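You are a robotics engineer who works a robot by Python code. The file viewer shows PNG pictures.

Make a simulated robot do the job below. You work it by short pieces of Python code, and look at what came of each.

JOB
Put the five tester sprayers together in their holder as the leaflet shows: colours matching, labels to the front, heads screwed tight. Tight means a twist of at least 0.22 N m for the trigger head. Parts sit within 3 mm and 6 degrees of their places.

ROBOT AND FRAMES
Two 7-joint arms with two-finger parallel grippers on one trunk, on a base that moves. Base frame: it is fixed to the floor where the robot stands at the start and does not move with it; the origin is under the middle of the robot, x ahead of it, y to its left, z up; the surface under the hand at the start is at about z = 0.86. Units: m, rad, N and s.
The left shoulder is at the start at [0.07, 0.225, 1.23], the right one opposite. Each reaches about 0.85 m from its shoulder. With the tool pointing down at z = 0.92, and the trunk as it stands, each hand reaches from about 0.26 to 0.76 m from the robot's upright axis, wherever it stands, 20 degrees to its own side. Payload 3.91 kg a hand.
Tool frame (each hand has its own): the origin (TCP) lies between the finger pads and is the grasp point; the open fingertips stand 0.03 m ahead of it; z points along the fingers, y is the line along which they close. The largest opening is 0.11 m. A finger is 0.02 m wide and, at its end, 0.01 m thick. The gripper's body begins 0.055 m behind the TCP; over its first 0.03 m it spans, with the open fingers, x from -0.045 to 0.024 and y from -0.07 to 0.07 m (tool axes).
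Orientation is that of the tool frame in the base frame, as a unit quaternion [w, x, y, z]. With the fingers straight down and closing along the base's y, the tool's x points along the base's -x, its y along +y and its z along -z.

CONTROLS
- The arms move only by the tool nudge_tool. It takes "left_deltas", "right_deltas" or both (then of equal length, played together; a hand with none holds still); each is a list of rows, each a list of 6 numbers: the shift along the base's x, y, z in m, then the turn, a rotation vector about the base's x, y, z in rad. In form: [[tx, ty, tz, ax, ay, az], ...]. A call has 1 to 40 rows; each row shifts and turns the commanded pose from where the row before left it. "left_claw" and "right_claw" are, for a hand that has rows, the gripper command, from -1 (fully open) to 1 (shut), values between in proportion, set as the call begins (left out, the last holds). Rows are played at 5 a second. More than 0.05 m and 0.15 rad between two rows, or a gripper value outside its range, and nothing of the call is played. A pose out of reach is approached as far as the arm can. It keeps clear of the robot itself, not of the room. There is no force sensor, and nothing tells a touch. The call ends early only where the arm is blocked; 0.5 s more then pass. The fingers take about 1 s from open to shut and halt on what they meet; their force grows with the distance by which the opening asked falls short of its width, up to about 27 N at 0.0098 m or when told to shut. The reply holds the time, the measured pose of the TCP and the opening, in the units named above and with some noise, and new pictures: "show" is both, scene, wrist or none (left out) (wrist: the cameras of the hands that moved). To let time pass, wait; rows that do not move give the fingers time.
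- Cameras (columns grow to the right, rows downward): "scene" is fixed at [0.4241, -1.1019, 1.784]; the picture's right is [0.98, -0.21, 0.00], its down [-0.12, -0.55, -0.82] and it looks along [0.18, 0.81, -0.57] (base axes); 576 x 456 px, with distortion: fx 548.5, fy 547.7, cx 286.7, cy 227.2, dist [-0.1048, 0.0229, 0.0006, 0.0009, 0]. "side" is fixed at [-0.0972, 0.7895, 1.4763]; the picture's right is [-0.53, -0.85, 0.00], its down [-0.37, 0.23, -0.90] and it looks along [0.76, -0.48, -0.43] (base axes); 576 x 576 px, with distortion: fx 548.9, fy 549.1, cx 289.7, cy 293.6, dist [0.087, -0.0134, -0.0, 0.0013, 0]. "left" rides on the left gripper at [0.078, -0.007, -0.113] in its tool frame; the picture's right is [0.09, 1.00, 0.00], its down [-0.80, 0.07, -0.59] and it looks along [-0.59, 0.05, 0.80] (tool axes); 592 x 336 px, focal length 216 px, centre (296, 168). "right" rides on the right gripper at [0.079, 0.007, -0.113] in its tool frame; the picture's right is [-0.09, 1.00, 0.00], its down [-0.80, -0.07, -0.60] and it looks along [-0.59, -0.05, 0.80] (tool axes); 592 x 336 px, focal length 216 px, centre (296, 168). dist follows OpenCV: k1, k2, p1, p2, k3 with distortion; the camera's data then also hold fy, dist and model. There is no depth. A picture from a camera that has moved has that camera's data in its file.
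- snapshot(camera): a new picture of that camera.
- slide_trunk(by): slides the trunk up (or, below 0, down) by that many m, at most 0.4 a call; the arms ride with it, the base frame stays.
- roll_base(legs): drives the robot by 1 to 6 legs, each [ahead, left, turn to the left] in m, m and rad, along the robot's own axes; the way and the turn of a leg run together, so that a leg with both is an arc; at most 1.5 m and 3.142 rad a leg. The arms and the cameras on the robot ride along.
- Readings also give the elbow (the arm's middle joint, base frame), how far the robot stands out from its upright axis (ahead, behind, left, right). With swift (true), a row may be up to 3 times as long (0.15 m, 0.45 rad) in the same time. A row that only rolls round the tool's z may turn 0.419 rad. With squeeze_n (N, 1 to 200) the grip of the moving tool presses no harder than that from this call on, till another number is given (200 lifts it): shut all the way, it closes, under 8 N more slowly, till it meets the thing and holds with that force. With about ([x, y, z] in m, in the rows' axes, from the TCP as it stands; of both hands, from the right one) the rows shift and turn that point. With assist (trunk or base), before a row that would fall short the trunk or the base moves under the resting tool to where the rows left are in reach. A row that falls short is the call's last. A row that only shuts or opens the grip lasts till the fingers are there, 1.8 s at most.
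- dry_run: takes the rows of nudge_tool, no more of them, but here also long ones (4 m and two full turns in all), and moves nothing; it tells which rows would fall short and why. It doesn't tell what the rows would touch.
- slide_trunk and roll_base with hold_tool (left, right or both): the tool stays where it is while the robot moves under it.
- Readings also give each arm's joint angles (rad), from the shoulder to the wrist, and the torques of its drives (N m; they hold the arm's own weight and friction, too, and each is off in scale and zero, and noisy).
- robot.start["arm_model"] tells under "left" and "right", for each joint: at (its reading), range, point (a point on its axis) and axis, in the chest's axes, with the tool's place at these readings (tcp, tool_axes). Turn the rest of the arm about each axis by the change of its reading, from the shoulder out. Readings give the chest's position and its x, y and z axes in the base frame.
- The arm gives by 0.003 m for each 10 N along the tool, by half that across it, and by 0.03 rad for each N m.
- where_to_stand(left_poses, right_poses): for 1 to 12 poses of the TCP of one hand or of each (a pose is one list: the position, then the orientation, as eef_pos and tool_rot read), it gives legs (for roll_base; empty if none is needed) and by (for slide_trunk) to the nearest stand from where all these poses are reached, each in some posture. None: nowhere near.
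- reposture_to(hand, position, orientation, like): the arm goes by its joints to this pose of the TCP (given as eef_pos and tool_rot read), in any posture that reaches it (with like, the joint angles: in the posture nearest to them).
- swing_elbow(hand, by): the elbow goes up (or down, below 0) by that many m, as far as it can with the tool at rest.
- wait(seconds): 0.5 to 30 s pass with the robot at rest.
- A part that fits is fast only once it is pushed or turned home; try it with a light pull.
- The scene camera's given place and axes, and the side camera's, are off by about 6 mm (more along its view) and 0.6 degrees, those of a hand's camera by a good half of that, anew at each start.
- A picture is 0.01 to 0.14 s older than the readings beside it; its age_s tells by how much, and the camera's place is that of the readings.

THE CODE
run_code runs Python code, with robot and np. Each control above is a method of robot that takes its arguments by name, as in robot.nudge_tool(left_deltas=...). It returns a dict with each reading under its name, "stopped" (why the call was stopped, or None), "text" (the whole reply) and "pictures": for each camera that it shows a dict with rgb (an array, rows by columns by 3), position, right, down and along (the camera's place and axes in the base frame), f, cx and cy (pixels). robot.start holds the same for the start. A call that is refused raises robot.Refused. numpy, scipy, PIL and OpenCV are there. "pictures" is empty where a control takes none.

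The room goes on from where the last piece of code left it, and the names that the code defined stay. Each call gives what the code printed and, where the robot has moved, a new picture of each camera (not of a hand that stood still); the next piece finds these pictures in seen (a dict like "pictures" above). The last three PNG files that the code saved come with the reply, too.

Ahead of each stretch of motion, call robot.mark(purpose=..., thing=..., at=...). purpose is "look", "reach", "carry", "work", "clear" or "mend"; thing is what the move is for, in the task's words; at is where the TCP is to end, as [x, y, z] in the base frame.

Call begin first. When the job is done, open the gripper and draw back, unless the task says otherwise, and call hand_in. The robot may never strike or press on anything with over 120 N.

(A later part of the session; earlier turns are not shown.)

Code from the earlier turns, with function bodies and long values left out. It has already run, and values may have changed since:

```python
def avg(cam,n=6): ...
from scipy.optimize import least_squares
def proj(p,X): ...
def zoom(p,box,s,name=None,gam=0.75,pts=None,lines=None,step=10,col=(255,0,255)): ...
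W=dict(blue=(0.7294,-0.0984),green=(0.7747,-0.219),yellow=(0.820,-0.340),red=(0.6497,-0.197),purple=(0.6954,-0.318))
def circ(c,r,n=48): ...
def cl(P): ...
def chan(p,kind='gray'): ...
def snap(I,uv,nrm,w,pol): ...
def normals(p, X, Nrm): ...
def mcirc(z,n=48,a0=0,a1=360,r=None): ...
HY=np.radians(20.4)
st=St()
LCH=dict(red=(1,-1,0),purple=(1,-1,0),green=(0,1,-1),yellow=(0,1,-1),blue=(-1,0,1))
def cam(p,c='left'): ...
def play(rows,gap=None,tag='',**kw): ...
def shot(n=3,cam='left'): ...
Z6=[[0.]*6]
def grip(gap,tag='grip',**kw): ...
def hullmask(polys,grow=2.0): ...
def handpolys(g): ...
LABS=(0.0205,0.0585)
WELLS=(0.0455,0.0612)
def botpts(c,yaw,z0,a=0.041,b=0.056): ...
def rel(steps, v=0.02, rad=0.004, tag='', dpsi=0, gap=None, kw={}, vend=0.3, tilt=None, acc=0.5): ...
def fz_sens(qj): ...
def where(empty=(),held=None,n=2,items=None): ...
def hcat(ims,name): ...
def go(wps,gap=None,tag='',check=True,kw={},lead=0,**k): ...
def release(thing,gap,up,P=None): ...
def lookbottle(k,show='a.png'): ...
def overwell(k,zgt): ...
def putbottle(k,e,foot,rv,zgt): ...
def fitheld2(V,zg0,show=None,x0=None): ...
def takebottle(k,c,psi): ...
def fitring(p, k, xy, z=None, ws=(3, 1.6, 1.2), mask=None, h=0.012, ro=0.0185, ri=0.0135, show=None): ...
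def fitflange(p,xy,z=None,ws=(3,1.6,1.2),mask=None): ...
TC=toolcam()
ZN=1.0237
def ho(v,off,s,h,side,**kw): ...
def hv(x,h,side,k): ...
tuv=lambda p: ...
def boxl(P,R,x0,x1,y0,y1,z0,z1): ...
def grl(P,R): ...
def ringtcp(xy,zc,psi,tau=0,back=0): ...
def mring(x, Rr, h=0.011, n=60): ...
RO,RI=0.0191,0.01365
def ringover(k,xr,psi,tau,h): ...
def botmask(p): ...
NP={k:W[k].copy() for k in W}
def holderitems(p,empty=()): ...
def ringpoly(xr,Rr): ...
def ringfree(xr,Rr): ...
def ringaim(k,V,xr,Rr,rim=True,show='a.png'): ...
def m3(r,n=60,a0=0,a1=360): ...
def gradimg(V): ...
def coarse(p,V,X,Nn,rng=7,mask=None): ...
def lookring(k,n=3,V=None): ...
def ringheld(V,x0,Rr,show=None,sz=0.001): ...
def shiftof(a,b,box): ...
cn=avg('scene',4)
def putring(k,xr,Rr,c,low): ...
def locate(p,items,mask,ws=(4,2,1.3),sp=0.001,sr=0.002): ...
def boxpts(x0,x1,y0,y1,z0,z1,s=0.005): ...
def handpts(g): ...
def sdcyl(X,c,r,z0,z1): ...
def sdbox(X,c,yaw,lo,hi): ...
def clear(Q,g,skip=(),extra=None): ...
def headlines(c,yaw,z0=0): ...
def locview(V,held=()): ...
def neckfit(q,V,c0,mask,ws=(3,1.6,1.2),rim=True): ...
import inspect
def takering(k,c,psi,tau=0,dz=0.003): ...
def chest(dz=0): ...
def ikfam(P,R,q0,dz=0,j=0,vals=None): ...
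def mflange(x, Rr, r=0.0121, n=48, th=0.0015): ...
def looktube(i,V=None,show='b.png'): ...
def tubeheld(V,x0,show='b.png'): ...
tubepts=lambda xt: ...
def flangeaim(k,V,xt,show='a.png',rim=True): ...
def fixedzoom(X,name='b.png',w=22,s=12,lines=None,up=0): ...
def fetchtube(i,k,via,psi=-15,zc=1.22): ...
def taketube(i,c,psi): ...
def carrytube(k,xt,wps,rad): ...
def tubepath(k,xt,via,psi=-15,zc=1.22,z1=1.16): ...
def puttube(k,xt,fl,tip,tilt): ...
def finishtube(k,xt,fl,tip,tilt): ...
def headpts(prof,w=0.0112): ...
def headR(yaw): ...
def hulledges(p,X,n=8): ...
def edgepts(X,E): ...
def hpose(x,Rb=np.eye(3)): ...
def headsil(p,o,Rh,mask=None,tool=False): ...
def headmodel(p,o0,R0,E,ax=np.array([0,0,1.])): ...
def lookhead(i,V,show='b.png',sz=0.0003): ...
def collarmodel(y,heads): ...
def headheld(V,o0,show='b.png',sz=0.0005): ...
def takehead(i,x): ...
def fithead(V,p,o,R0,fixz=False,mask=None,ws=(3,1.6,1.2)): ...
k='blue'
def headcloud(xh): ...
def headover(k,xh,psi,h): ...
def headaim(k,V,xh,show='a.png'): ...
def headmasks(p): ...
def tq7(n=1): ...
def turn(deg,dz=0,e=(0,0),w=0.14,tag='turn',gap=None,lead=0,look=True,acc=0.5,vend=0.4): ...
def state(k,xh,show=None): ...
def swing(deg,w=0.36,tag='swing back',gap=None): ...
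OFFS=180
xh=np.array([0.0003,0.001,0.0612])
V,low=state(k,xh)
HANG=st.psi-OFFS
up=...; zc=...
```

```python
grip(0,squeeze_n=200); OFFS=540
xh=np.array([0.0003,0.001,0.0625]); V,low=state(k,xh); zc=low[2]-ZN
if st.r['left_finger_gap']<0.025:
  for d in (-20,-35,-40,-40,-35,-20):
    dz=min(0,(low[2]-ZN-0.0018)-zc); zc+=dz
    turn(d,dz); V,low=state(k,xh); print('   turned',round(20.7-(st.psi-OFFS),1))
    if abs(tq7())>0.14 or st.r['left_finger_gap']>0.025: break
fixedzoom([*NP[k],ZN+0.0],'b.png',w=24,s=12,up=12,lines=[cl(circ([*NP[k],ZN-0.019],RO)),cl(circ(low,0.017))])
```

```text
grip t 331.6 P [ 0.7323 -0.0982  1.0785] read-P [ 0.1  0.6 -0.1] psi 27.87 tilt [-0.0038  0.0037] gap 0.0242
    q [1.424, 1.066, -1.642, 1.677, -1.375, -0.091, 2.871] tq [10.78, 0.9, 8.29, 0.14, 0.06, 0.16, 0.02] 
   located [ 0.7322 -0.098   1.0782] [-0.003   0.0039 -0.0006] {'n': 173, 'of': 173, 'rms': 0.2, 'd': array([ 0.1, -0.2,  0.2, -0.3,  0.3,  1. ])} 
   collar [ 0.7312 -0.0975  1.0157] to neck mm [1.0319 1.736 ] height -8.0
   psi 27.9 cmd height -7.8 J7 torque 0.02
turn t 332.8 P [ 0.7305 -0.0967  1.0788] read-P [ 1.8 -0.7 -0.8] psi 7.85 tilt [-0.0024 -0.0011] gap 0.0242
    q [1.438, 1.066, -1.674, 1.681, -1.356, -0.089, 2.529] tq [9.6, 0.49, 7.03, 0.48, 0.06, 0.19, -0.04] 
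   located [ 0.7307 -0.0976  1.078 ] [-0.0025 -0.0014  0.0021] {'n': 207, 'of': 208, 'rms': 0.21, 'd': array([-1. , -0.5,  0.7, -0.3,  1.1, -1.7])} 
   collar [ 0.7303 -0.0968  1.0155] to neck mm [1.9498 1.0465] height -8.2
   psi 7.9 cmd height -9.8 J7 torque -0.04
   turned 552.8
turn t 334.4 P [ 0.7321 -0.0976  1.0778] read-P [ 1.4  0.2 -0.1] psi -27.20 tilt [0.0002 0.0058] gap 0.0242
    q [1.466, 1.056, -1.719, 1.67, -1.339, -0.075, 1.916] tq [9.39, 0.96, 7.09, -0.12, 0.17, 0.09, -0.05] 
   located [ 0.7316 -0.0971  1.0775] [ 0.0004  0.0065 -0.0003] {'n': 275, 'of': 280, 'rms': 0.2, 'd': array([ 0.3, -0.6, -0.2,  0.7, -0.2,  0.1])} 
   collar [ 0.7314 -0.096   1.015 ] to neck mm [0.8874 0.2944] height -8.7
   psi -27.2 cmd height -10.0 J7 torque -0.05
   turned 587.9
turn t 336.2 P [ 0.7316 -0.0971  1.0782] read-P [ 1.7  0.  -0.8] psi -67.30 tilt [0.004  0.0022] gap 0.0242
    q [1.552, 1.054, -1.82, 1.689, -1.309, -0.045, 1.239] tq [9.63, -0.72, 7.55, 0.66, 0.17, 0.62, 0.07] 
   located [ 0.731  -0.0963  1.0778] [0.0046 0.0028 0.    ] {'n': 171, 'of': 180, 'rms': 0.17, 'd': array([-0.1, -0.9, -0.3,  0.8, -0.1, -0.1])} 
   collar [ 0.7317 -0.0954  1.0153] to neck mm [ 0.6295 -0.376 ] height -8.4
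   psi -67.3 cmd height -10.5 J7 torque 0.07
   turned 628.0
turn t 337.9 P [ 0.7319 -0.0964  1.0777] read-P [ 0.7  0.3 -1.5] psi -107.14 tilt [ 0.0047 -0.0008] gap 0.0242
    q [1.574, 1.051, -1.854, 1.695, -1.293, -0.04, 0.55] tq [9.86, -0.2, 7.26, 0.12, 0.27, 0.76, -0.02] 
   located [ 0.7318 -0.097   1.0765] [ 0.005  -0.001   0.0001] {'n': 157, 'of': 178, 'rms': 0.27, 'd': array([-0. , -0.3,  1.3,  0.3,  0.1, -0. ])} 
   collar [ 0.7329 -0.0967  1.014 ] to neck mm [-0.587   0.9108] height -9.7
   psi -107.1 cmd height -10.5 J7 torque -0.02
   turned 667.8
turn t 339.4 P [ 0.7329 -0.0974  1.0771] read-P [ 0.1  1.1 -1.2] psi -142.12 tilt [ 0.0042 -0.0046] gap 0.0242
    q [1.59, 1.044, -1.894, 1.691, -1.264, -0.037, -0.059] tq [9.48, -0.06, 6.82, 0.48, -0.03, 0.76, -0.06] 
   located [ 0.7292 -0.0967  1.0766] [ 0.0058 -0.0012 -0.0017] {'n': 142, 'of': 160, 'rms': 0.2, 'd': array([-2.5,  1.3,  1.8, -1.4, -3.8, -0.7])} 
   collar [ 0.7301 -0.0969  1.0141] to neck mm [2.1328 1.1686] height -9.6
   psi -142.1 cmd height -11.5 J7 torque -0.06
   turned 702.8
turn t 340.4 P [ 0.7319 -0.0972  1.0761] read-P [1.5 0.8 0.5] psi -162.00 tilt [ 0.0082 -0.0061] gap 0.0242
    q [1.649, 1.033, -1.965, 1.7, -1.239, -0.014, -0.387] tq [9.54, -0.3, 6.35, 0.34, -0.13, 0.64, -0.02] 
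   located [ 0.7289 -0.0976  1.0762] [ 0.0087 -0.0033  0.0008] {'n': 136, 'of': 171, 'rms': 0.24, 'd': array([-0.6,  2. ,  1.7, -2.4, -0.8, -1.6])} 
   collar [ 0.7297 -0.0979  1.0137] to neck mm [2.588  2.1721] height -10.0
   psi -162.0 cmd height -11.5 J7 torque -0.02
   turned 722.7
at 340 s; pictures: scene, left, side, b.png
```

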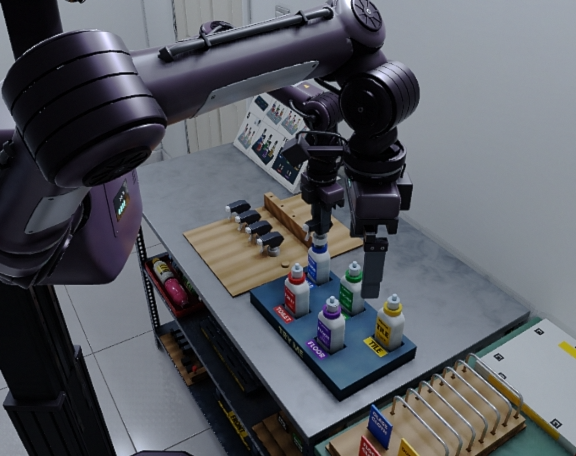

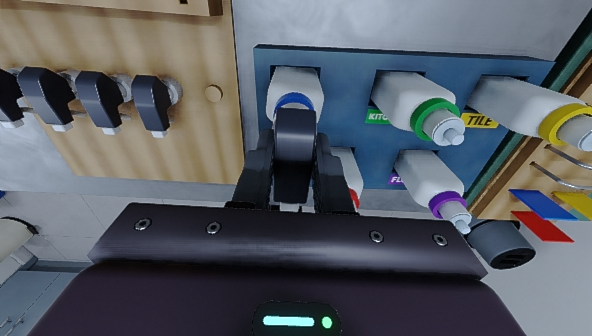

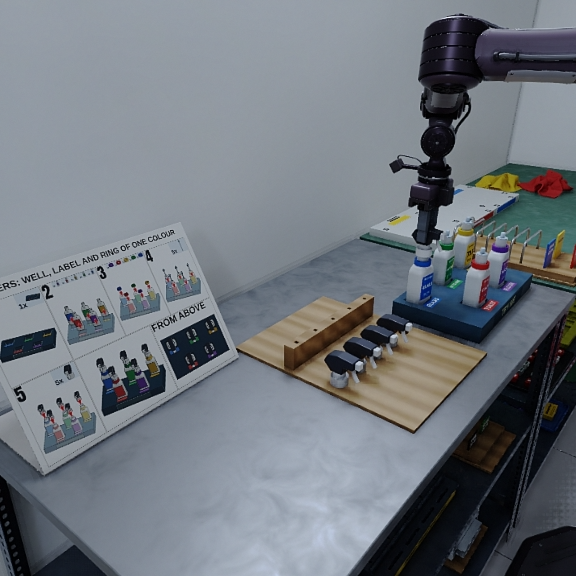

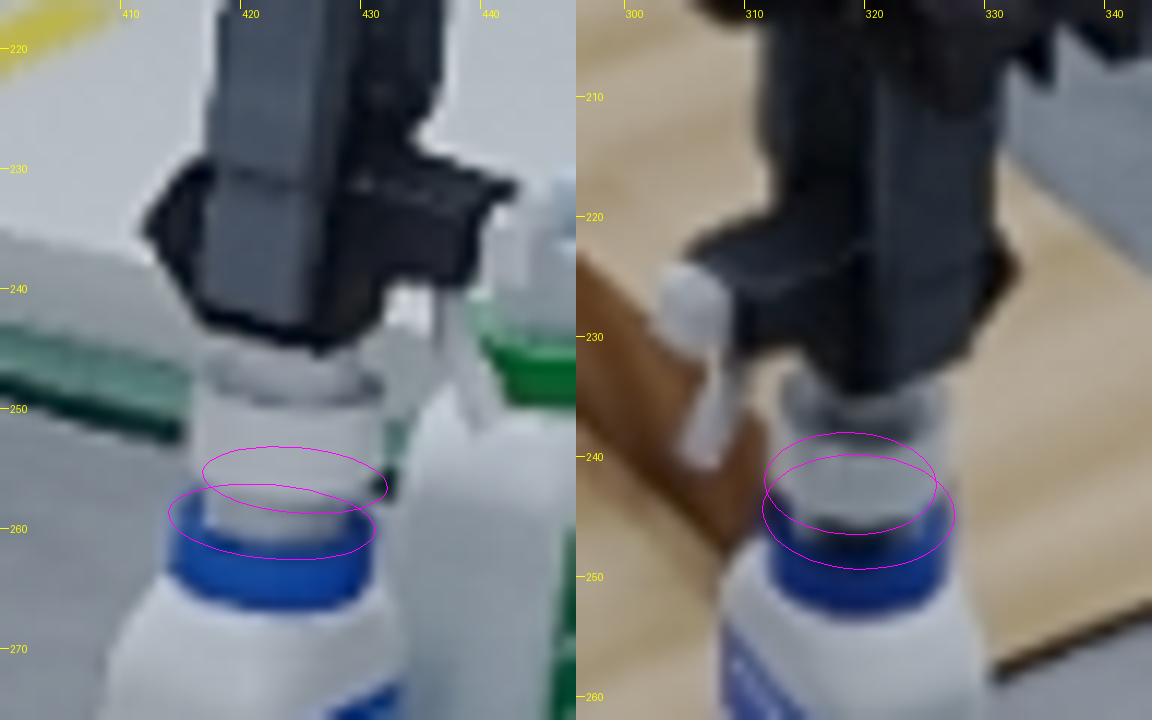

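```python
for d in (-30,-40,-40,-38):
    dz=min(0,(low[2]-ZN-0.0018)-zc); zc+=dz
    turn(d,dz); V,low=state(k,xh); print('   turned',round(20.7-(st.psi-OFFS),1))
    if abs(tq7())>0.14 or st.r['left_finger_gap']>0.025: break
print(st.r["left joints allow a turn about the tool's z of"])
fixedzoom([*NP[k],ZN+0.0],'b.png',w=24,s=12,up=12,lines=[cl(circ([*NP[k],ZN-0.019],RO)),cl(circ(low,0.017))])
S=avg('side',10); zoom(S,(90,335,170,410),14,'c.png',gam=1.0)
```

```text
turn t 341.6 P [ 0.7331 -0.0968  1.0762] read-P [0.3 0.8 0.1] psi -192.10 tilt [ 0.0008 -0.0067] gap 0.0242
    q [1.674, 1.035, -1.998, 1.705, -1.22, -0.002, -0.913] tq [9.73, 0.21, 5.97, -0.14, -0.41, 0.45, -0.03] 
   located [ 0.733  -0.0956  1.0759] [ 0.0026 -0.0062  0.0002] {'n': 154, 'of': 154, 'rms': 0.13, 'd': array([-1.1, -0.1,  0.3, -0.7, -1.3, -1.2])} 
   collar [ 0.7335 -0.0964  1.0134] to neck mm [-1.2406  0.6945] height -10.3
   psi -192.1 cmd height -11.8 J7 torque -0.03
   turned 752.8
turn t 343.3 P [ 0.7319 -0.097   1.0761] read-P [ 0.5 -0.5 -1.1] psi -232.27 tilt [-0.0007 -0.0086] gap 0.0242
    q [1.751, 1.021, -2.098, 1.721, -1.18, 0.031, -1.588] tq [10.08, -0.38, 6.32, -0.02, -0.65, 0.27, 0.0] 
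   located [ 0.7328 -0.0964  1.0756] [ 0.     -0.0095  0.0004] {'n': 101, 'of': 101, 'rms': 0.19, 'd': array([-1. , -0.4,  0.3,  0.1, -0.7, -1. ])} 
   collar [ 0.7328 -0.0972  1.0131] to neck mm [-0.545   1.4882] height -10.6
   psi -232.3 cmd height -12.1 J7 torque 0.0
   turned 793.0
turn t 345.1 P [ 0.7329 -0.097   1.0763] read-P [-0.4 -0.2 -1.6] psi -272.13 tilt [-0.0068 -0.0032] gap 0.0242
    q [1.805, 0.998, -2.182, 1.719, -1.136, 0.065, -2.272] tq [9.77, -1.76, 6.76, -0.31, -0.45, 0.12, -0.02] 
   located [ 0.7333 -0.0967  1.0761] [-0.0063 -0.0038 -0.0004] {'n': 125, 'of': 125, 'rms': 0.15, 'd': array([-0.3,  0.1,  0.3, -0.5, -0.7, -0. ])} 
   collar [ 0.7325 -0.0973  1.0136] to neck mm [-0.1968  1.5618] height -10.1
   psi -272.1 cmd height -12.4 J7 torque -0.02
   turned 832.8
turn t 346.6 P [ 0.7331 -0.0978  1.076 ] read-P [-1.2 -0.8 -1.3] psi -310.42 tilt [-0.0055 -0.0012] gap 0.0242
    q [1.855, 0.97, -2.269, 1.723, -1.087, 0.091, -2.918] tq [10.89, -2.28, 7.5, -0.94, 0.01, 0.25, -0.04] 
   located [ 0.7325 -0.0976  1.076 ] [-0.0049 -0.0005  0.0004] {'n': 108, 'of': 108, 'rms': 0.21, 'd': array([ 0.5, -0.2, -0.2, -0. ,  1. ,  0.2])} 
   collar [ 0.7315 -0.0975  1.0135] to neck mm [0.7547 1.7143] height -10.2
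   psi -310.4 cmd height -12.4 J7 torque -0.04
   turned 871.1
[0.175, -5.934]
at 347 s; pictures: scene, left, side, b.png, c.png
```

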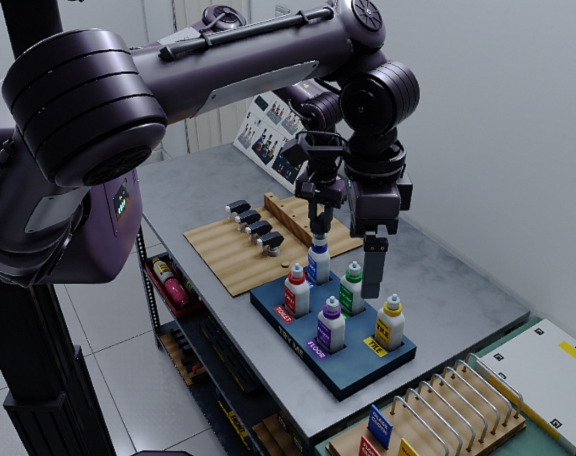

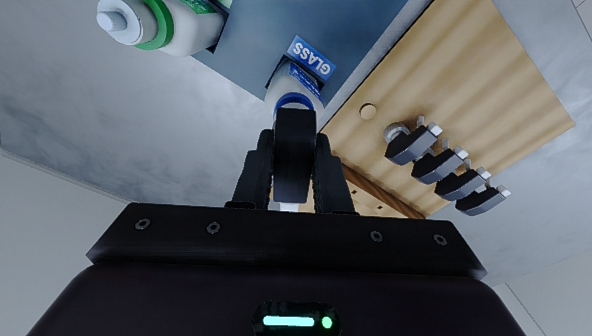

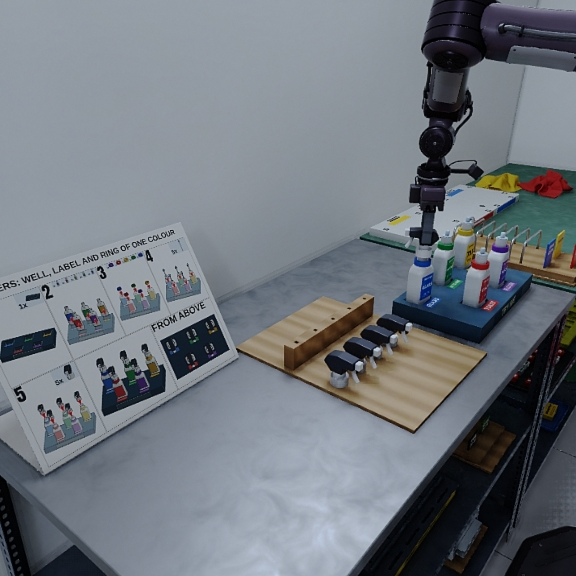

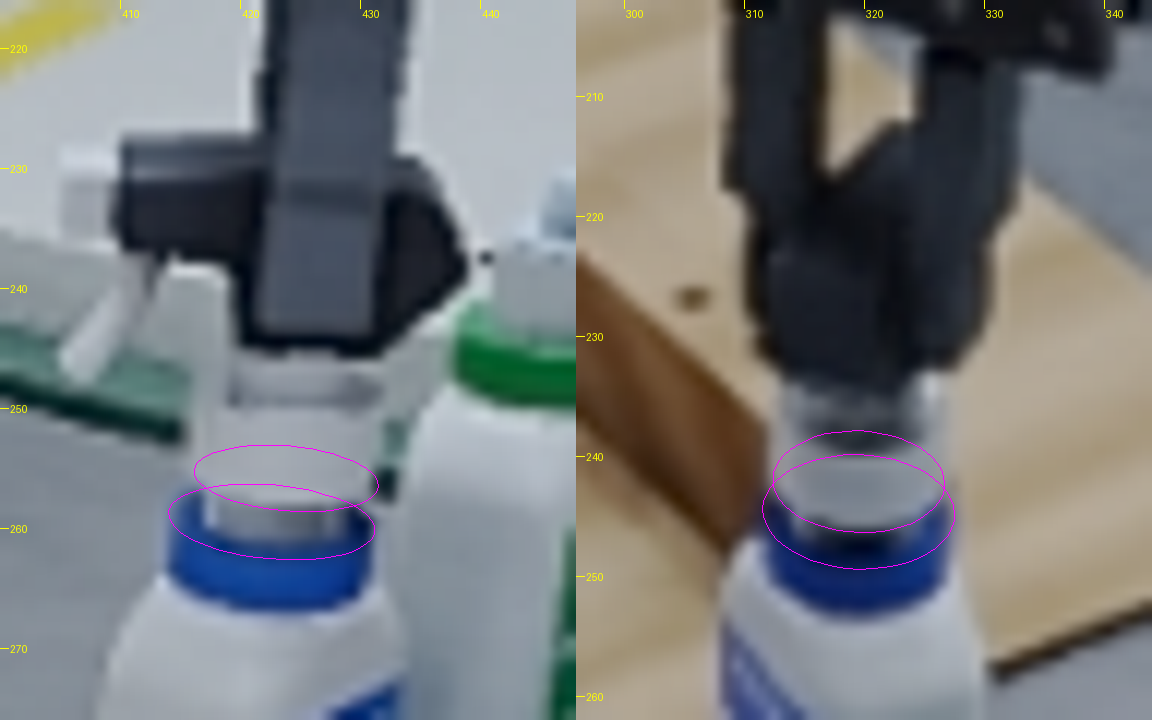

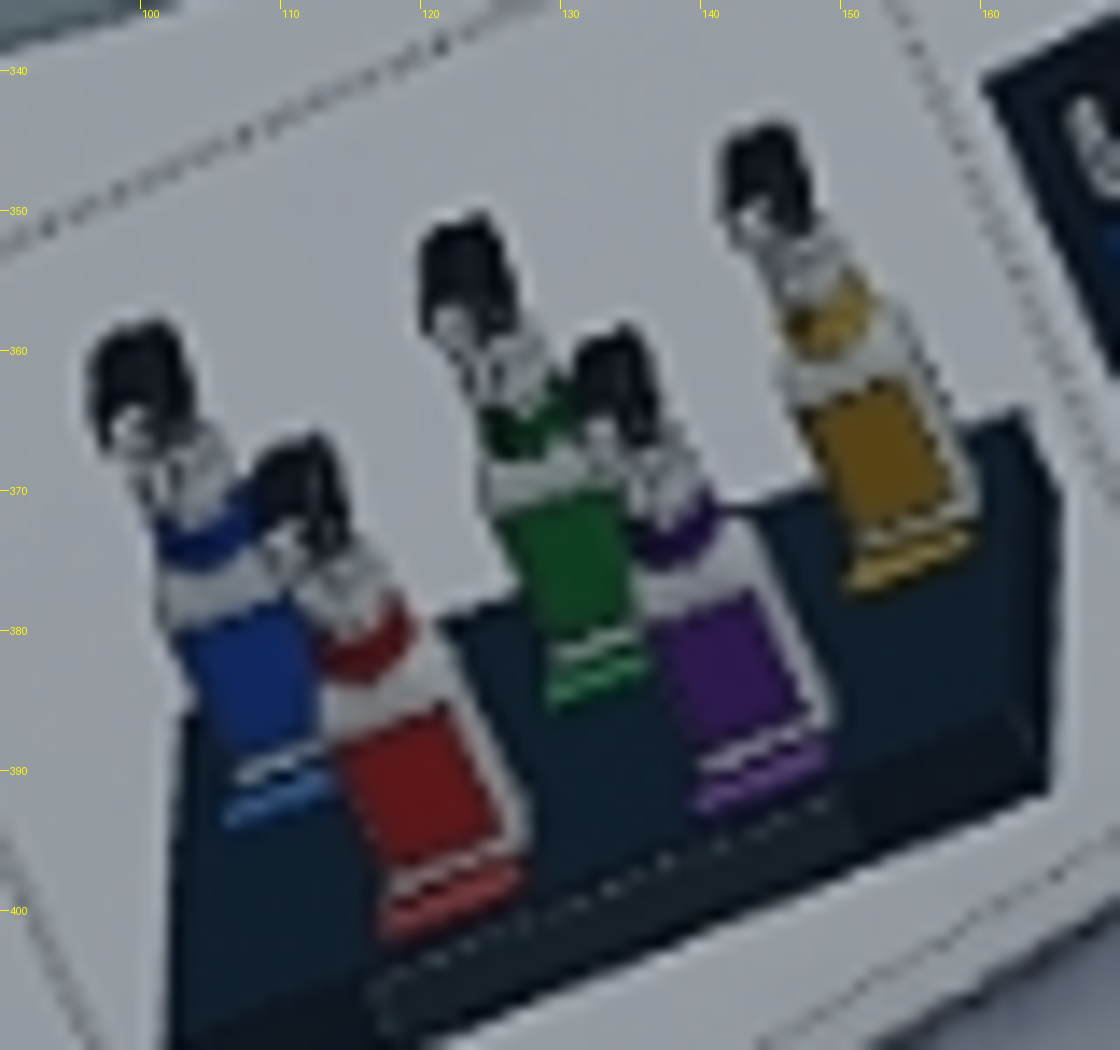

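```python
def rewind(deg=340):
    global zc
    up=max(0,(low[2]-ZN)-zc); zc+=up
    play([[0,0,float(up),0,0,0]],0.11,'open')
    if st.r['left_finger_gap']<0.105: grip(0.11,'open')
    if st.r['left_finger_gap']<0.105: raise RuntimeError('not open')
    swing(deg)
h_before=low[2]-ZN
rewind(340); grip(0,squeeze_n=200); OFFS=900
V,low=state(k,xh); xh[2]+=(low[2]-ZN)-(h_before-0.0001); low[2]=ZN+h_before-0.0001; zc=low[2]-ZN; print(xh)
if st.r['left_finger_gap']<0.025:
  for d in (-25,-35,-40,-40,-30,-20):
    dz=min(0,(low[2]-ZN-0.0018)-zc); zc+=dz
    turn(d,dz); V,low=state(k,xh); print('   turned',round(20.7-(st.psi-OFFS),1))
    if abs(tq7())>0.14 or st.r['left_finger_gap']>0.025: break
fixedzoom([*NP[k],ZN+0.0],'b.png',w=24,s=12,up=12,lines=[cl(circ([*NP[k],ZN-0.019],RO)),cl(circ(low,0.017))])
```

```text
open t 347.6 P [ 0.7304 -0.0978  1.0784] read-P [ 0.1  0.8 -0. ] psi -310.55 tilt [-0.0034  0.0015] gap 0.11
    q [1.861, 0.972, -2.267, 1.728, -1.096, 0.091, -2.916] tq [11.62, -1.58, 8.06, -1.02, -0.11, 0.12, -0.01] 
swing back t 351.7 P [ 0.732  -0.0975  1.0772] read-P [-0.1  0.5 -2. ] psi 29.78 tilt [-0.0021  0.001 ] gap 0.11
    q [1.419, 1.066, -1.646, 1.676, -1.368, -0.096, 2.904] tq [11.26, 1.9, 8.77, 0.22, -0.01, 0.16, -0.03] 
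grip t 353.1 P [ 0.7324 -0.0983  1.0769] read-P [-0.3  0.9 -1.4] psi 29.83 tilt [-0.0068 -0.0018] gap 0.0243
    q [1.417, 1.068, -1.642, 1.679, -1.365, -0.096, 2.904] tq [11.08, 1.31, 8.54, 0.36, -0.03, 0.08, 0.05] 
   located [ 0.7323 -0.0975  1.0764] [-0.0061 -0.0019 -0.    ] {'n': 157, 'of': 157, 'rms': 0.19, 'd': array([ 0.7, -0.1,  0.7, -0.5,  0.4,  0.3])} 
   collar [ 0.7317 -0.0972  1.0139] to neck mm [0.5713 1.4352] height -9.8
   psi 29.8 cmd height -10.2 J7 torque 0.05
[0.0003 0.001  0.0629]
turn t 354.4 P [ 0.731  -0.0971  1.0757] read-P [ 0.2 -0.5 -0.6] psi 4.96 tilt [-0.0082 -0.0027] gap 0.0245
    q [1.436, 1.072, -1.682, 1.682, -1.339, -0.091, 2.471] tq [10.2, 0.97, 7.16, 0.5, -0.21, 0.35, 0.0] 
   located [ 0.731 -0.097  1.076] [-0.0078 -0.0032  0.0014] {'n': 207, 'of': 207, 'rms': 0.2, 'd': array([-0. ,  0.1, -0.3, -0.5,  1.1, -0.9])} 
   collar [ 0.7308 -0.0965  1.0131] to neck mm [1.4968 0.732 ] height -10.6
   psi 5.0 cmd height -12.1 J7 torque 0.0
   turned 915.7
turn t 355.9 P [ 0.7321 -0.0971  1.0763] read-P [-0.6 -0.4 -1.5] psi -30.33 tilt [-0.0032 -0.0005] gap 0.0245
    q [1.456, 1.065, -1.709, 1.676, -1.333, -0.08, 1.857] tq [9.76, 1.11, 6.75, 0.3, -0.03, 0.3, -0.08] 
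   located [ 0.7309 -0.0969  1.0759] [-0.004   0.0011 -0.0013] {'n': 252, 'of': 274, 'rms': 0.18, 'd': array([-0.1, -1. , -0.3,  1.1, -1.9,  0.3])} 
   collar [ 0.731  -0.0962  1.013 ] to neck mm [1.2458 0.4062] height -10.7
   psi -30.3 cmd height -12.4 J7 torque -0.08
   turned 951.0
turn t 357.5 P [ 0.7313 -0.0971  1.0755] read-P [0.6 0.1 0.1] psi -70.27 tilt [0.0005 0.0008] gap 0.0245
    q [1.531, 1.058, -1.798, 1.689, -1.311, -0.054, 1.183] tq [10.58, 0.45, 7.47, 0.42, 0.04, 0.3, -0.07] 
   located [ 0.7307 -0.0962  1.0759] [0.0011 0.0018 0.0011] {'n': 178, 'of': 178, 'rms': 0.19, 'd': array([-0.1, -0.5, -0.9,  1. ,  0.1, -1.3])} 
   collar [ 0.7314 -0.0955  1.013 ] to neck mm [ 0.8351 -0.2554] height -10.7
   psi -70.3 cmd height -12.5 J7 torque -0.07
   turned 991.0
turn t 359.2 P [ 0.7313 -0.0969  1.0752] read-P [ 0.9 -0.1  0.1] psi -110.16 tilt [ 0.0052 -0.0001] gap 0.0245
    q [1.574, 1.051, -1.862, 1.695, -1.283, -0.042, 0.497] tq [11.39, 0.24, 8.19, 0.26, -0.06, 0.16, -0.01] 
   located [ 0.7313 -0.0972  1.0747] [0.0049 0.0001 0.0028] {'n': 140, 'of': 160, 'rms': 0.29, 'd': array([-0.1, -0.1,  0.6, -0.3,  1.6, -2.3])} 
   collar [ 0.7324 -0.097   1.0117] to neck mm [-0.078   1.2151] height -12.0
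   psi -110.2 cmd height -12.5 J7 torque -0.01
   turned 1030.9
turn t 360.6 P [ 0.7319 -0.095   1.0741] read-P [ 1.5 -1.7  0.5] psi -140.14 tilt [ 0.0043 -0.0023] gap 0.0245
    q [1.611, 1.045, -1.916, 1.698, -1.257, -0.026, -0.019] tq [9.18, -0.85, 7.25, 0.27, -0.05, 0.55, -0.04] 
   located [ 0.7288 -0.0961  1.0745] [ 0.0036  0.0006 -0.0007] {'n': 143, 'of': 159, 'rms': 0.19, 'd': array([-1.2,  2.3,  1.4, -2.6, -1.7, -0.3])} 
   collar [ 0.7296 -0.0964  1.0116] to neck mm [2.6851 0.6666] height -12.1
   psi -140.1 cmd height -13.8 J7 torque -0.04
   turned 1060.8
turn t 361.7 P [ 0.733  -0.0957  1.0762] read-P [ 0.7 -0.7 -0.9] psi -160.50 tilt [ 0.0073 -0.0031] gap 0.0245
    q [1.649, 1.031, -1.977, 1.698, -1.23, -0.012, -0.36] tq [9.46, -0.44, 6.04, 0.51, -0.38, 0.76, -0.06] 
   located [ 0.7325 -0.0957  1.0751] [ 0.0093 -0.0021  0.0002] {'n': 183, 'of': 183, 'rms': 0.21, 'd': array([ 0.1, -0.3,  1.2, -0.1, -1.6, -1.5])} 
   collar [ 0.7333 -0.096   1.0122] to neck mm [-0.9708  0.2336] height -11.5
   psi -160.5 cmd height -13.9 J7 torque -0.06
   turned 1081.2
at 362 s; pictures: scene, left, side, b.png
```

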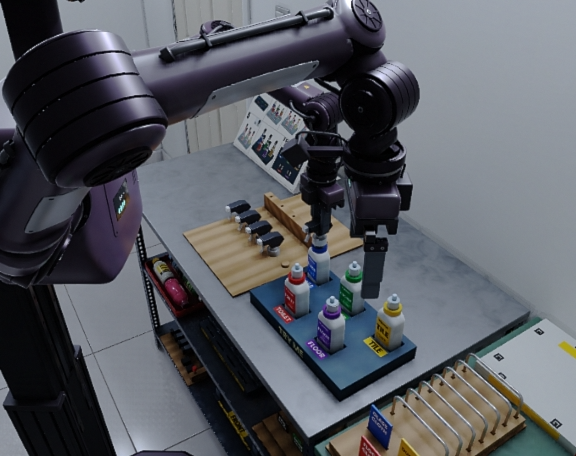

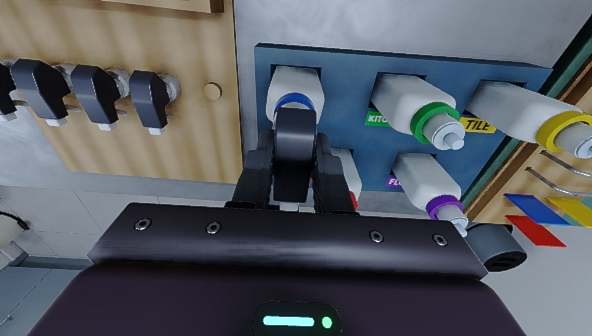

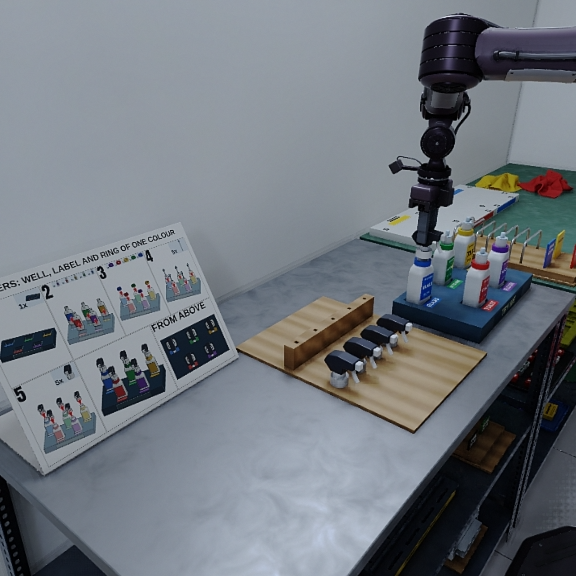

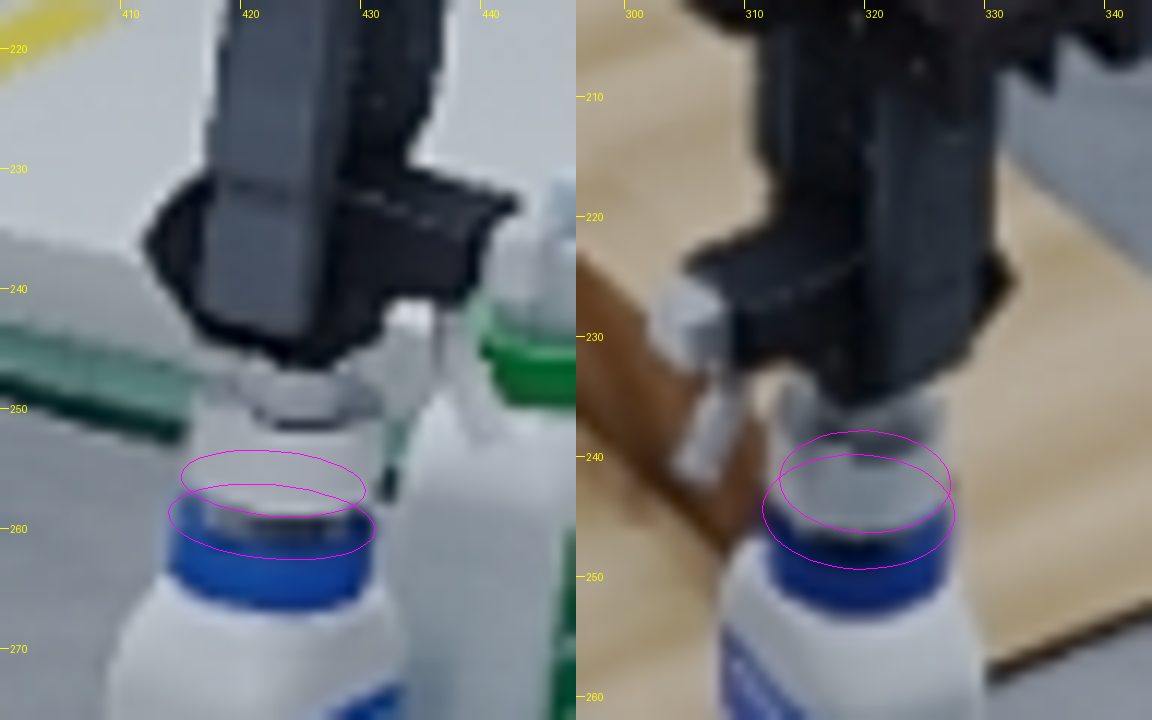

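```python
for d in (-30,-40,-40,-40):
    dz=min(0,(low[2]-ZN-0.0018)-zc); zc+=dz
    turn(d,dz); V,low=state(k,xh); print('   turned',round(20.7-(st.psi-OFFS),1))
    if abs(tq7())>0.14 or st.r['left_finger_gap']>0.025: break
print(st.r["left joints allow a turn about the tool's z of"])
fixedzoom([*NP[k],ZN+0.0],'b.png',w=24,s=12,up=12,lines=[cl(circ([*NP[k],ZN-0.019],RO)),cl(circ(low,0.017))])
```

```text
turn t 362.9 P [ 0.7322 -0.0949  1.0753] read-P [ 1.1 -1.  -0.1] psi -188.31 tilt [ 0.0021 -0.0071] gap 0.0249
    q [1.674, 1.037, -2.007, 1.709, -1.211, -0.003, -0.845] tq [9.96, -0.25, 6.54, 0.44, -0.58, 0.27, -1.13] 
   located [ 0.732  -0.0952  1.0745] [ 0.0027 -0.0062 -0.0009] {'n': 160, 'of': 160, 'rms': 0.17, 'd': array([ 0.5, -0.4,  0.7, -0.9, -1. ,  0.4])} 
   collar [ 0.7325 -0.0961  1.0116] to neck mm [-0.2576  0.3626] height -12.1
   psi -188.3 cmd height -13.9 J7 torque -1.13
   turned 1109.0
[2.269, -3.84]
at 363 s; pictures: scene, left, side, b.png
```

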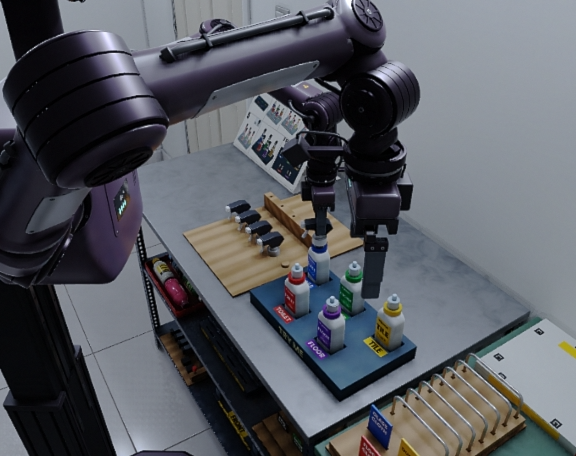

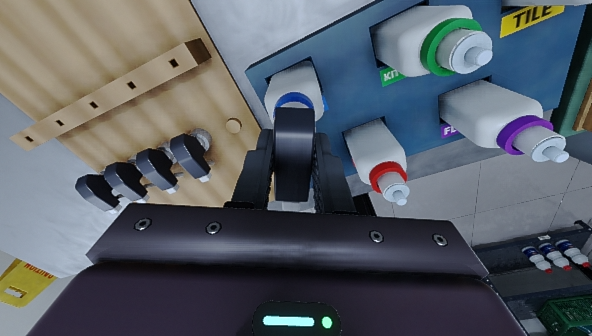

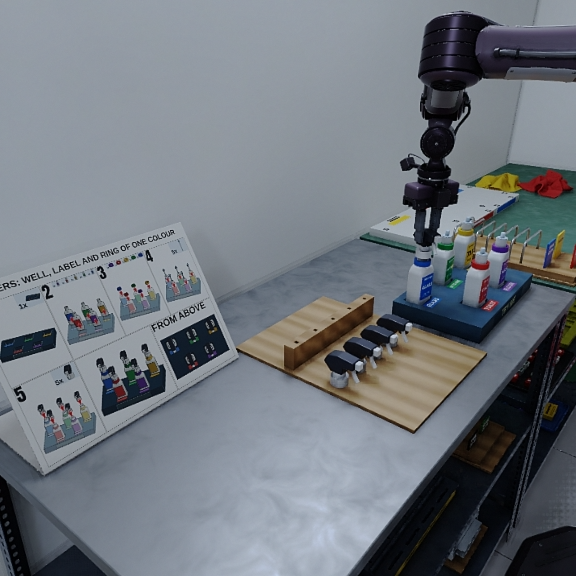

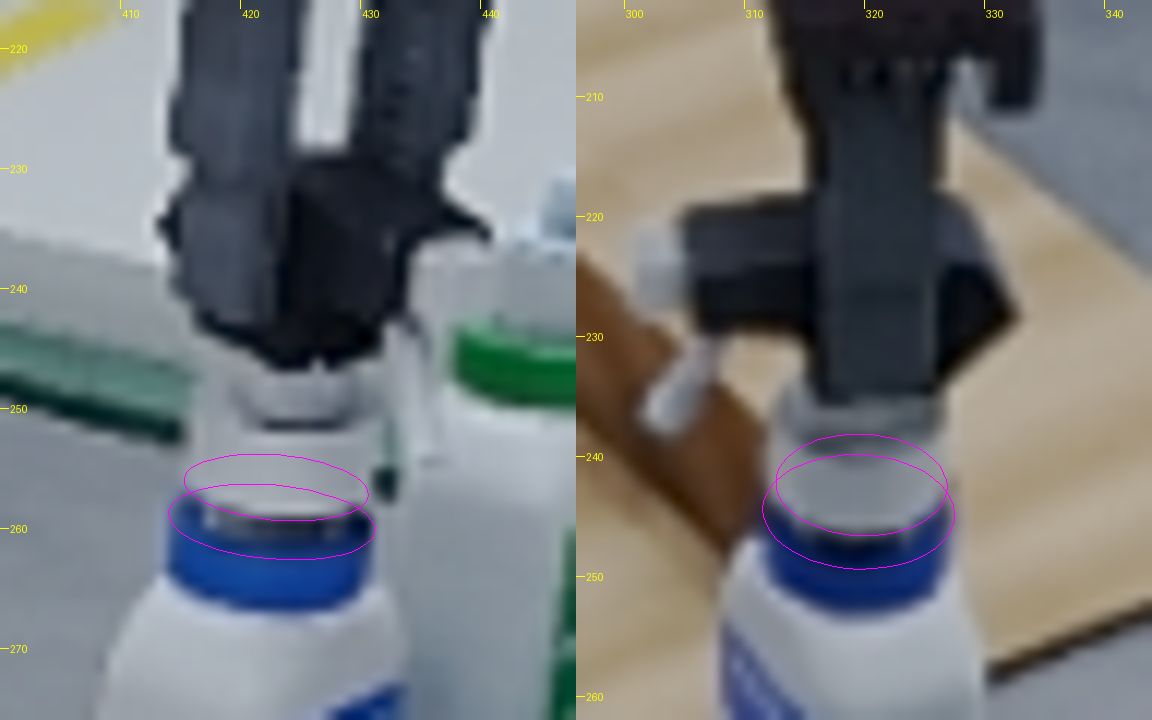

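```python
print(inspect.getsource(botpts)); print(WELLS, LABS)
import re
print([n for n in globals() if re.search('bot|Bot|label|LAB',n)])
V=shot(6); p=cam(V)
q,info,pts=locate(p,holderitems(V),hullmask(handpolys(0.025)+[proj(TC,headcloud(xh))]+botmask(p))); print(info)
zoom(q,(240,40,350,150),10,'a.png',gam=0.8)
S=avg('side',8); C=avg('scene',8)
hcat([zoom(S,(400,245,445,310),14,gam=0.8),zoom(C,(295,230,345,295),14,gam=0.8)],'b.png')
print(shiftof(cn,C,(330,380,352,406)))
```

```text
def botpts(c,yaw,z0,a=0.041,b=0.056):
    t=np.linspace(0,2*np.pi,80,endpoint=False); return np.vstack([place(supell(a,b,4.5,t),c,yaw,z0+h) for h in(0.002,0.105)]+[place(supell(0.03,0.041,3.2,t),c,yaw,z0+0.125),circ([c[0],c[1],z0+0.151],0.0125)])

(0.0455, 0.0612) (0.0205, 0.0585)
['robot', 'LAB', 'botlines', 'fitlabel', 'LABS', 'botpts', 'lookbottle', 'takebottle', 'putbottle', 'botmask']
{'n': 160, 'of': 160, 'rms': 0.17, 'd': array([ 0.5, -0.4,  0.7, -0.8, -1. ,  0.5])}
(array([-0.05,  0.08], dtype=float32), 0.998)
at 363 s; pictures: a.png, b.png
```

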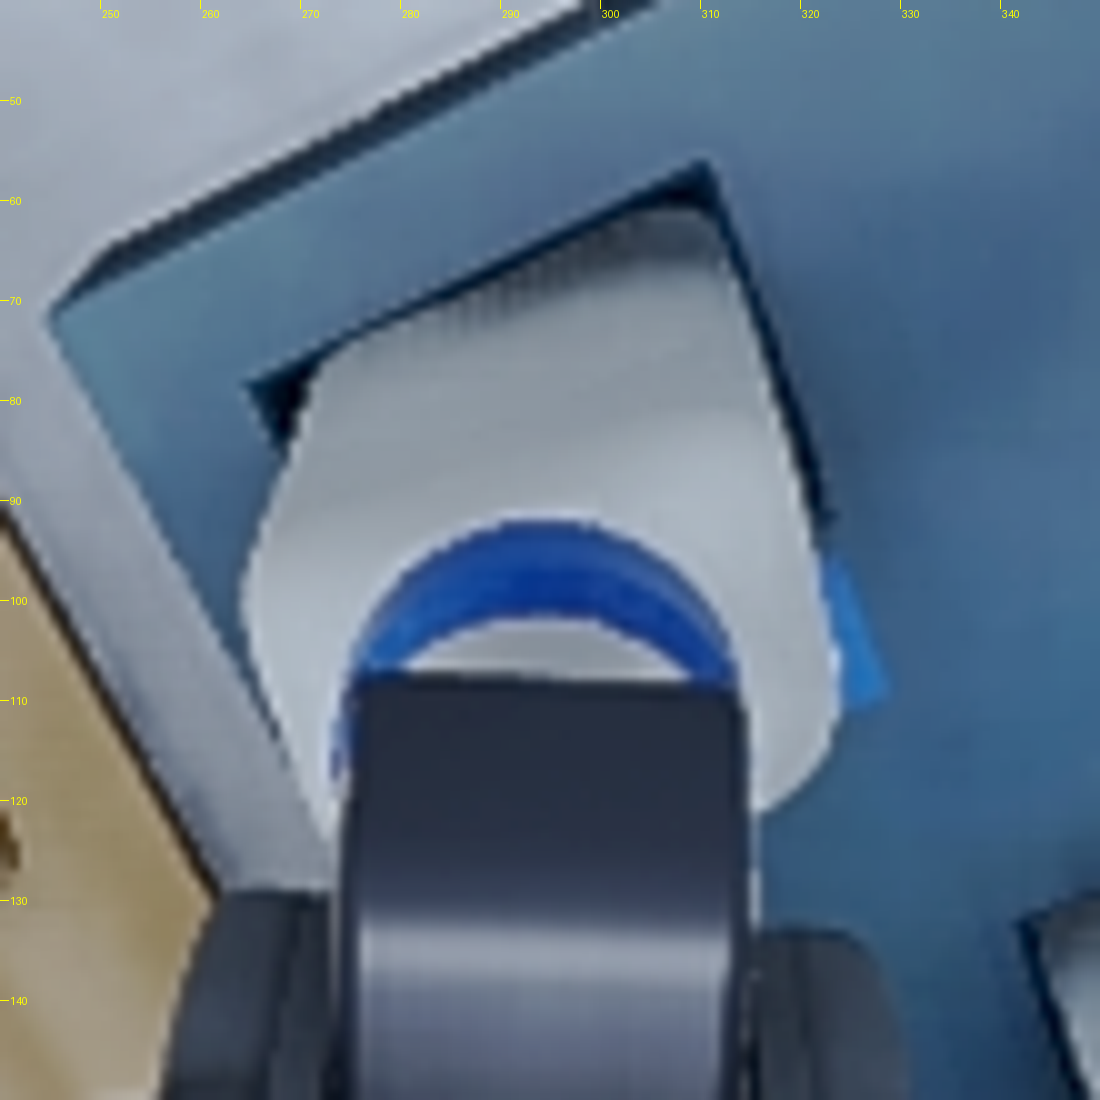

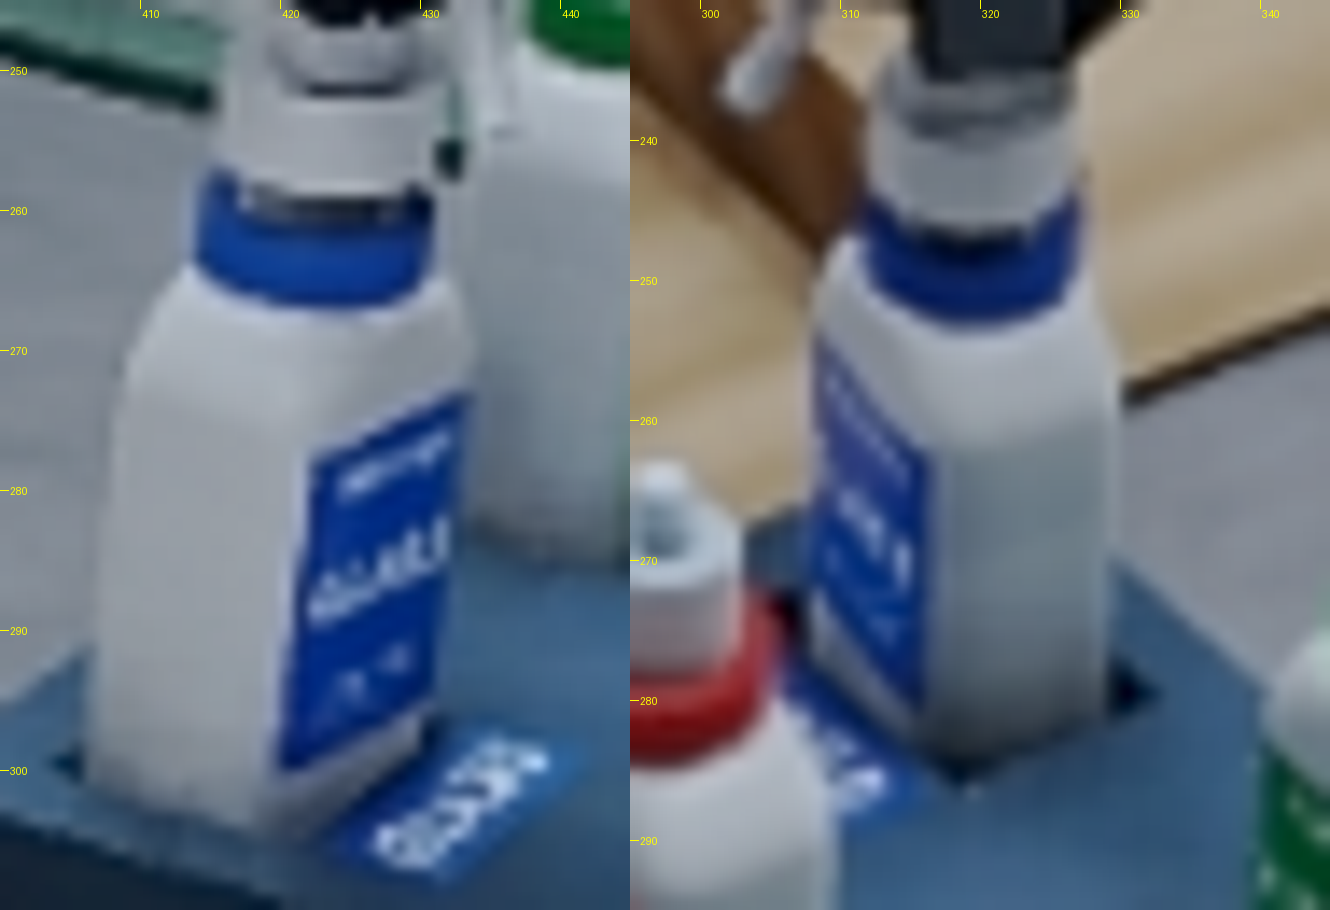

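```python
def mlabel(c,yaw,d,w,z1,z2,n=10):
    f=-np.array([np.cos(yaw),np.sin(yaw),0]); l=np.array([-np.sin(yaw),np.cos(yaw),0]); up=np.array([0,0,1.]); o=np.r_[c,0]+f*d
    t=np.linspace(0.12,0.88,n)[:,None]; X=[];T=[];N=[]
    for sd in(1,-1): X.append(o+l*sd*w/2+up*(z1+(z2-z1)*t)); T.append(np.tile(up,(n,1))); N.append(np.tile(l*sd,(n,1)))
    for z,sd in((z1,-1),(z2,1)): X.append(o+l*w*(t-.5)+up*z); T.append(np.tile(l,(n,1))); N.append(np.tile(up*sd,(n,1)))
    return np.vstack(X),(np.vstack(T),np.vstack(N))
ps=cam(S,'side'); pc=cam(C,'scene')
ims=[]
for p_,box in ((ps,(400,215,520,315)),(pc,(275,230,415,360))):
    ims.append(zoom(p_,box,7,pts=np.vstack([proj(p_,mlabel(NP[b_],HY,0.0207,0.043,0.912,0.972)[0]) for b_ in W]),gam=0.8))
hcat(ims,'a.png')
```

```text
at 363 s; pictures: a.png
```

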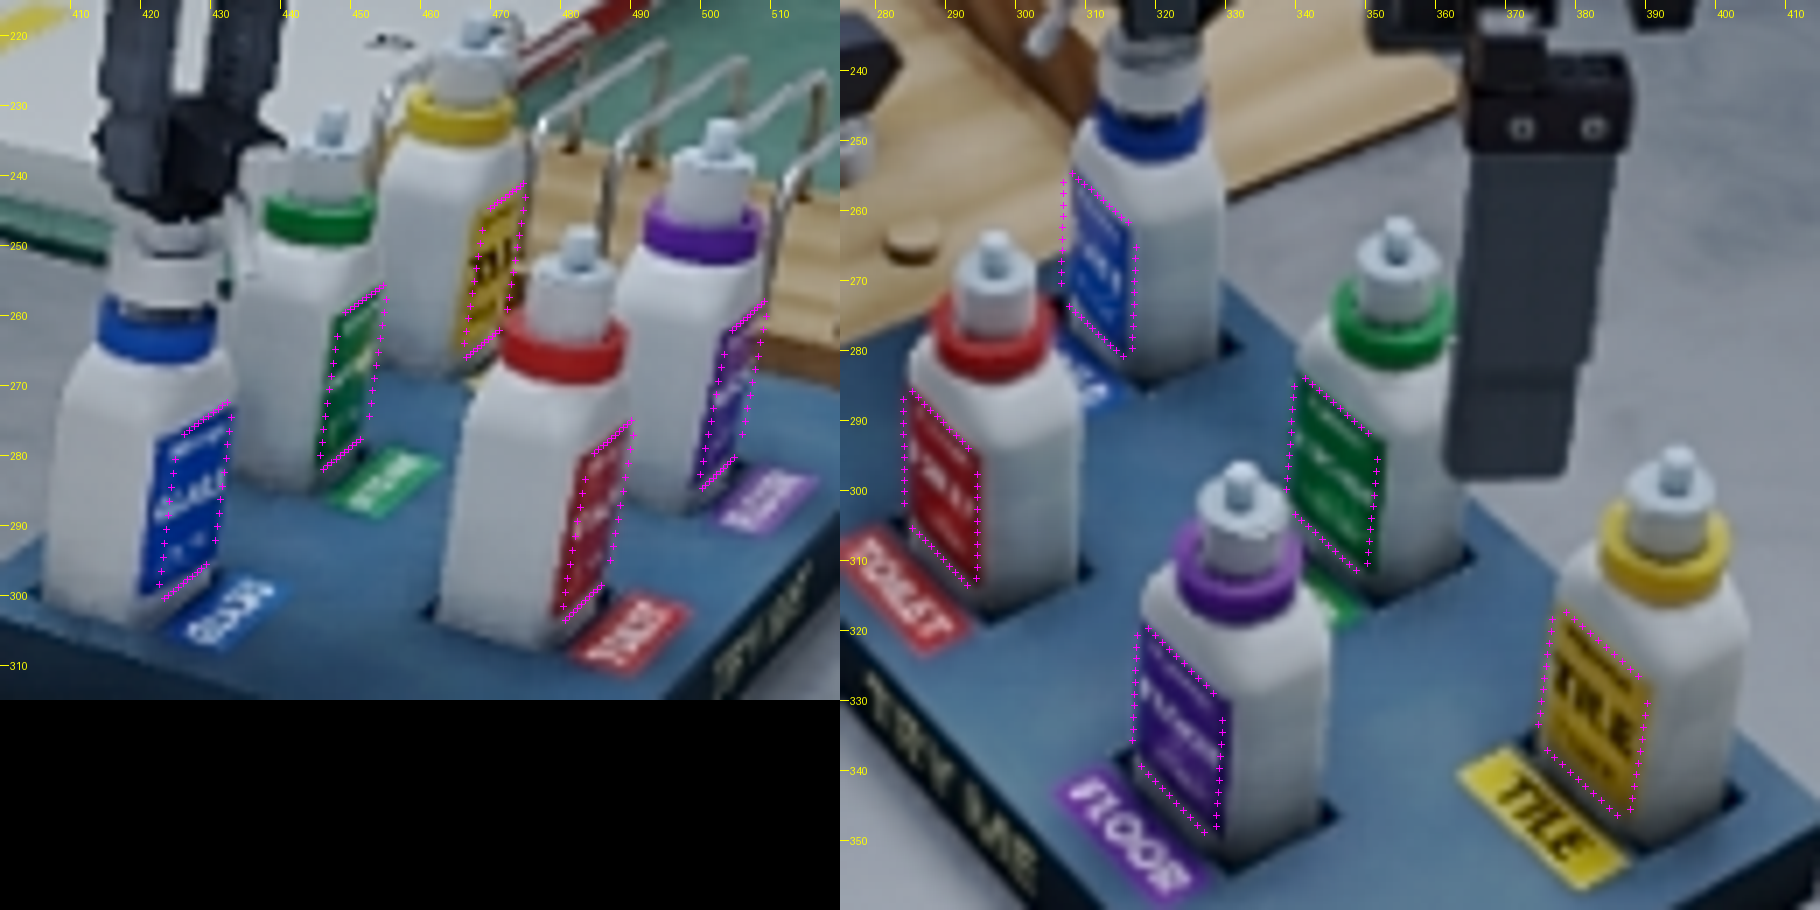

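```python
def sat(p_):
    I=np.asarray(p_['rgbf']); return I
def ringc(p_,b_):
    # outer lower edge and sides of the coloured ring
    d=p_['position'][:2]-NP[b_]; a=np.degrees(np.arctan2(d[1],d[0]))
    return mcirc(ZN-0.031,24,a-80,a+80,r=RO)(NP[b_])
def labelobs(cams,ys,dims,names,w):
    obs=[]
    for ci,p_ in enumerate(cams):
        for b_ in names:
            X,Nn=mlabel(NP[b_]+ys[b_][:2],HY+ys[b_][2],*dims); uv,n=normals(p_,X,Nn); uv=uv+OFFC[ci]
            d,g=snap(chan(p_,LCH[b_]),uv,n,w,-1); obs.append((ci,b_,uv+n*d[:,None],n,g>4))
    return obs
def labelfit(cams,names,dims0,free_dims=False,yaw0={},ws=(2.5,1.5,1.2)):
    global OFFC
    ys={b_:np.array([0,0,np.radians(yaw0.get(b_,0))]) for b_ in names}; dims=np.array(dims0,float)
    for w in ws:
        obs=labelobs(cams,ys,dims,names,w)
        def un(x):
            y={b_:x[3*i_:3*i_+3] for i_,b_ in enumerate(names)}; r_=x[3*len(names):]
            return y,(r_[:4] if free_dims else dims),(r_[4:].reshape(-1,2)*1000 if free_dims else OFFC)
        def f(x):
            y,dm,of=un(x); e=[((proj(cams[ci],mlabel(NP[b_]+y[b_][:2],HY+y[b_][2],*dm)[0])+of[ci]-tg)*n).sum(1)[ok] for ci,b_,tg,n,ok in obs]
            e=np.concatenate(e); e=np.sign(e)*0.3*np.sqrt(np.log1p((e/0.3)**2))
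            pr=[y[b_][:2]/0.0008*0.3 for b_ in names]+[[y[b_][2]/(0.015 if free_dims and b_!='blue' else 1)*0.3] for b_ in names]
            return np.r_[e,np.concatenate(pr)]
        x0=np.concatenate([ys[b_] for b_ in names]+([dims,OFFC.ravel()/1000] if free_dims else []))
        s=least_squares(f,x0,x_scale=1e-3); ys,dims,OFFC=un(s.x)
    for b_ in names: print(b_,'shift mm',np.round(ys[b_][:2]*1000,1),'turn deg',round(np.degrees(ys[b_][2]),1),'n',[int(o[4].sum()) for o in obs if o[1]==b_])
    return ys,dims,obs
OFFC=np.zeros((2,2))
ys,LD,obs=labelfit([ps,pc],list(W),[0.0195,0.045,0.913,0.971],True,{'blue':-6}); print(LD,OFFC)
hcat([zoom(p_,box,7,pts=np.vstack([o[2][o[4]] for o in obs if o[0]==ci]),gam=0.8) for ci,(p_,box) in enumerate(((ps,(400,215,520,315)),(pc,(275,230,415,360))))],'a.png')
```

```text
blue shift mm [ 0.  -0.5] turn deg -9.3 n [40, 38]
green shift mm [ 0.  -0.1] turn deg 0.7 n [38, 40]
yellow shift mm [0.1 0.7] turn deg -1.6 n [40, 40]
red shift mm [-0.2  0.2] turn deg -1.6 n [40, 40]
purple shift mm [ 0.  -0.2] turn deg -0.0 n [34, 36]
[0.0176 0.0459 0.909  0.9682] [[ 0.4727 -1.0456]
 [-0.3327 -0.5739]]
at 363 s; pictures: a.png
```

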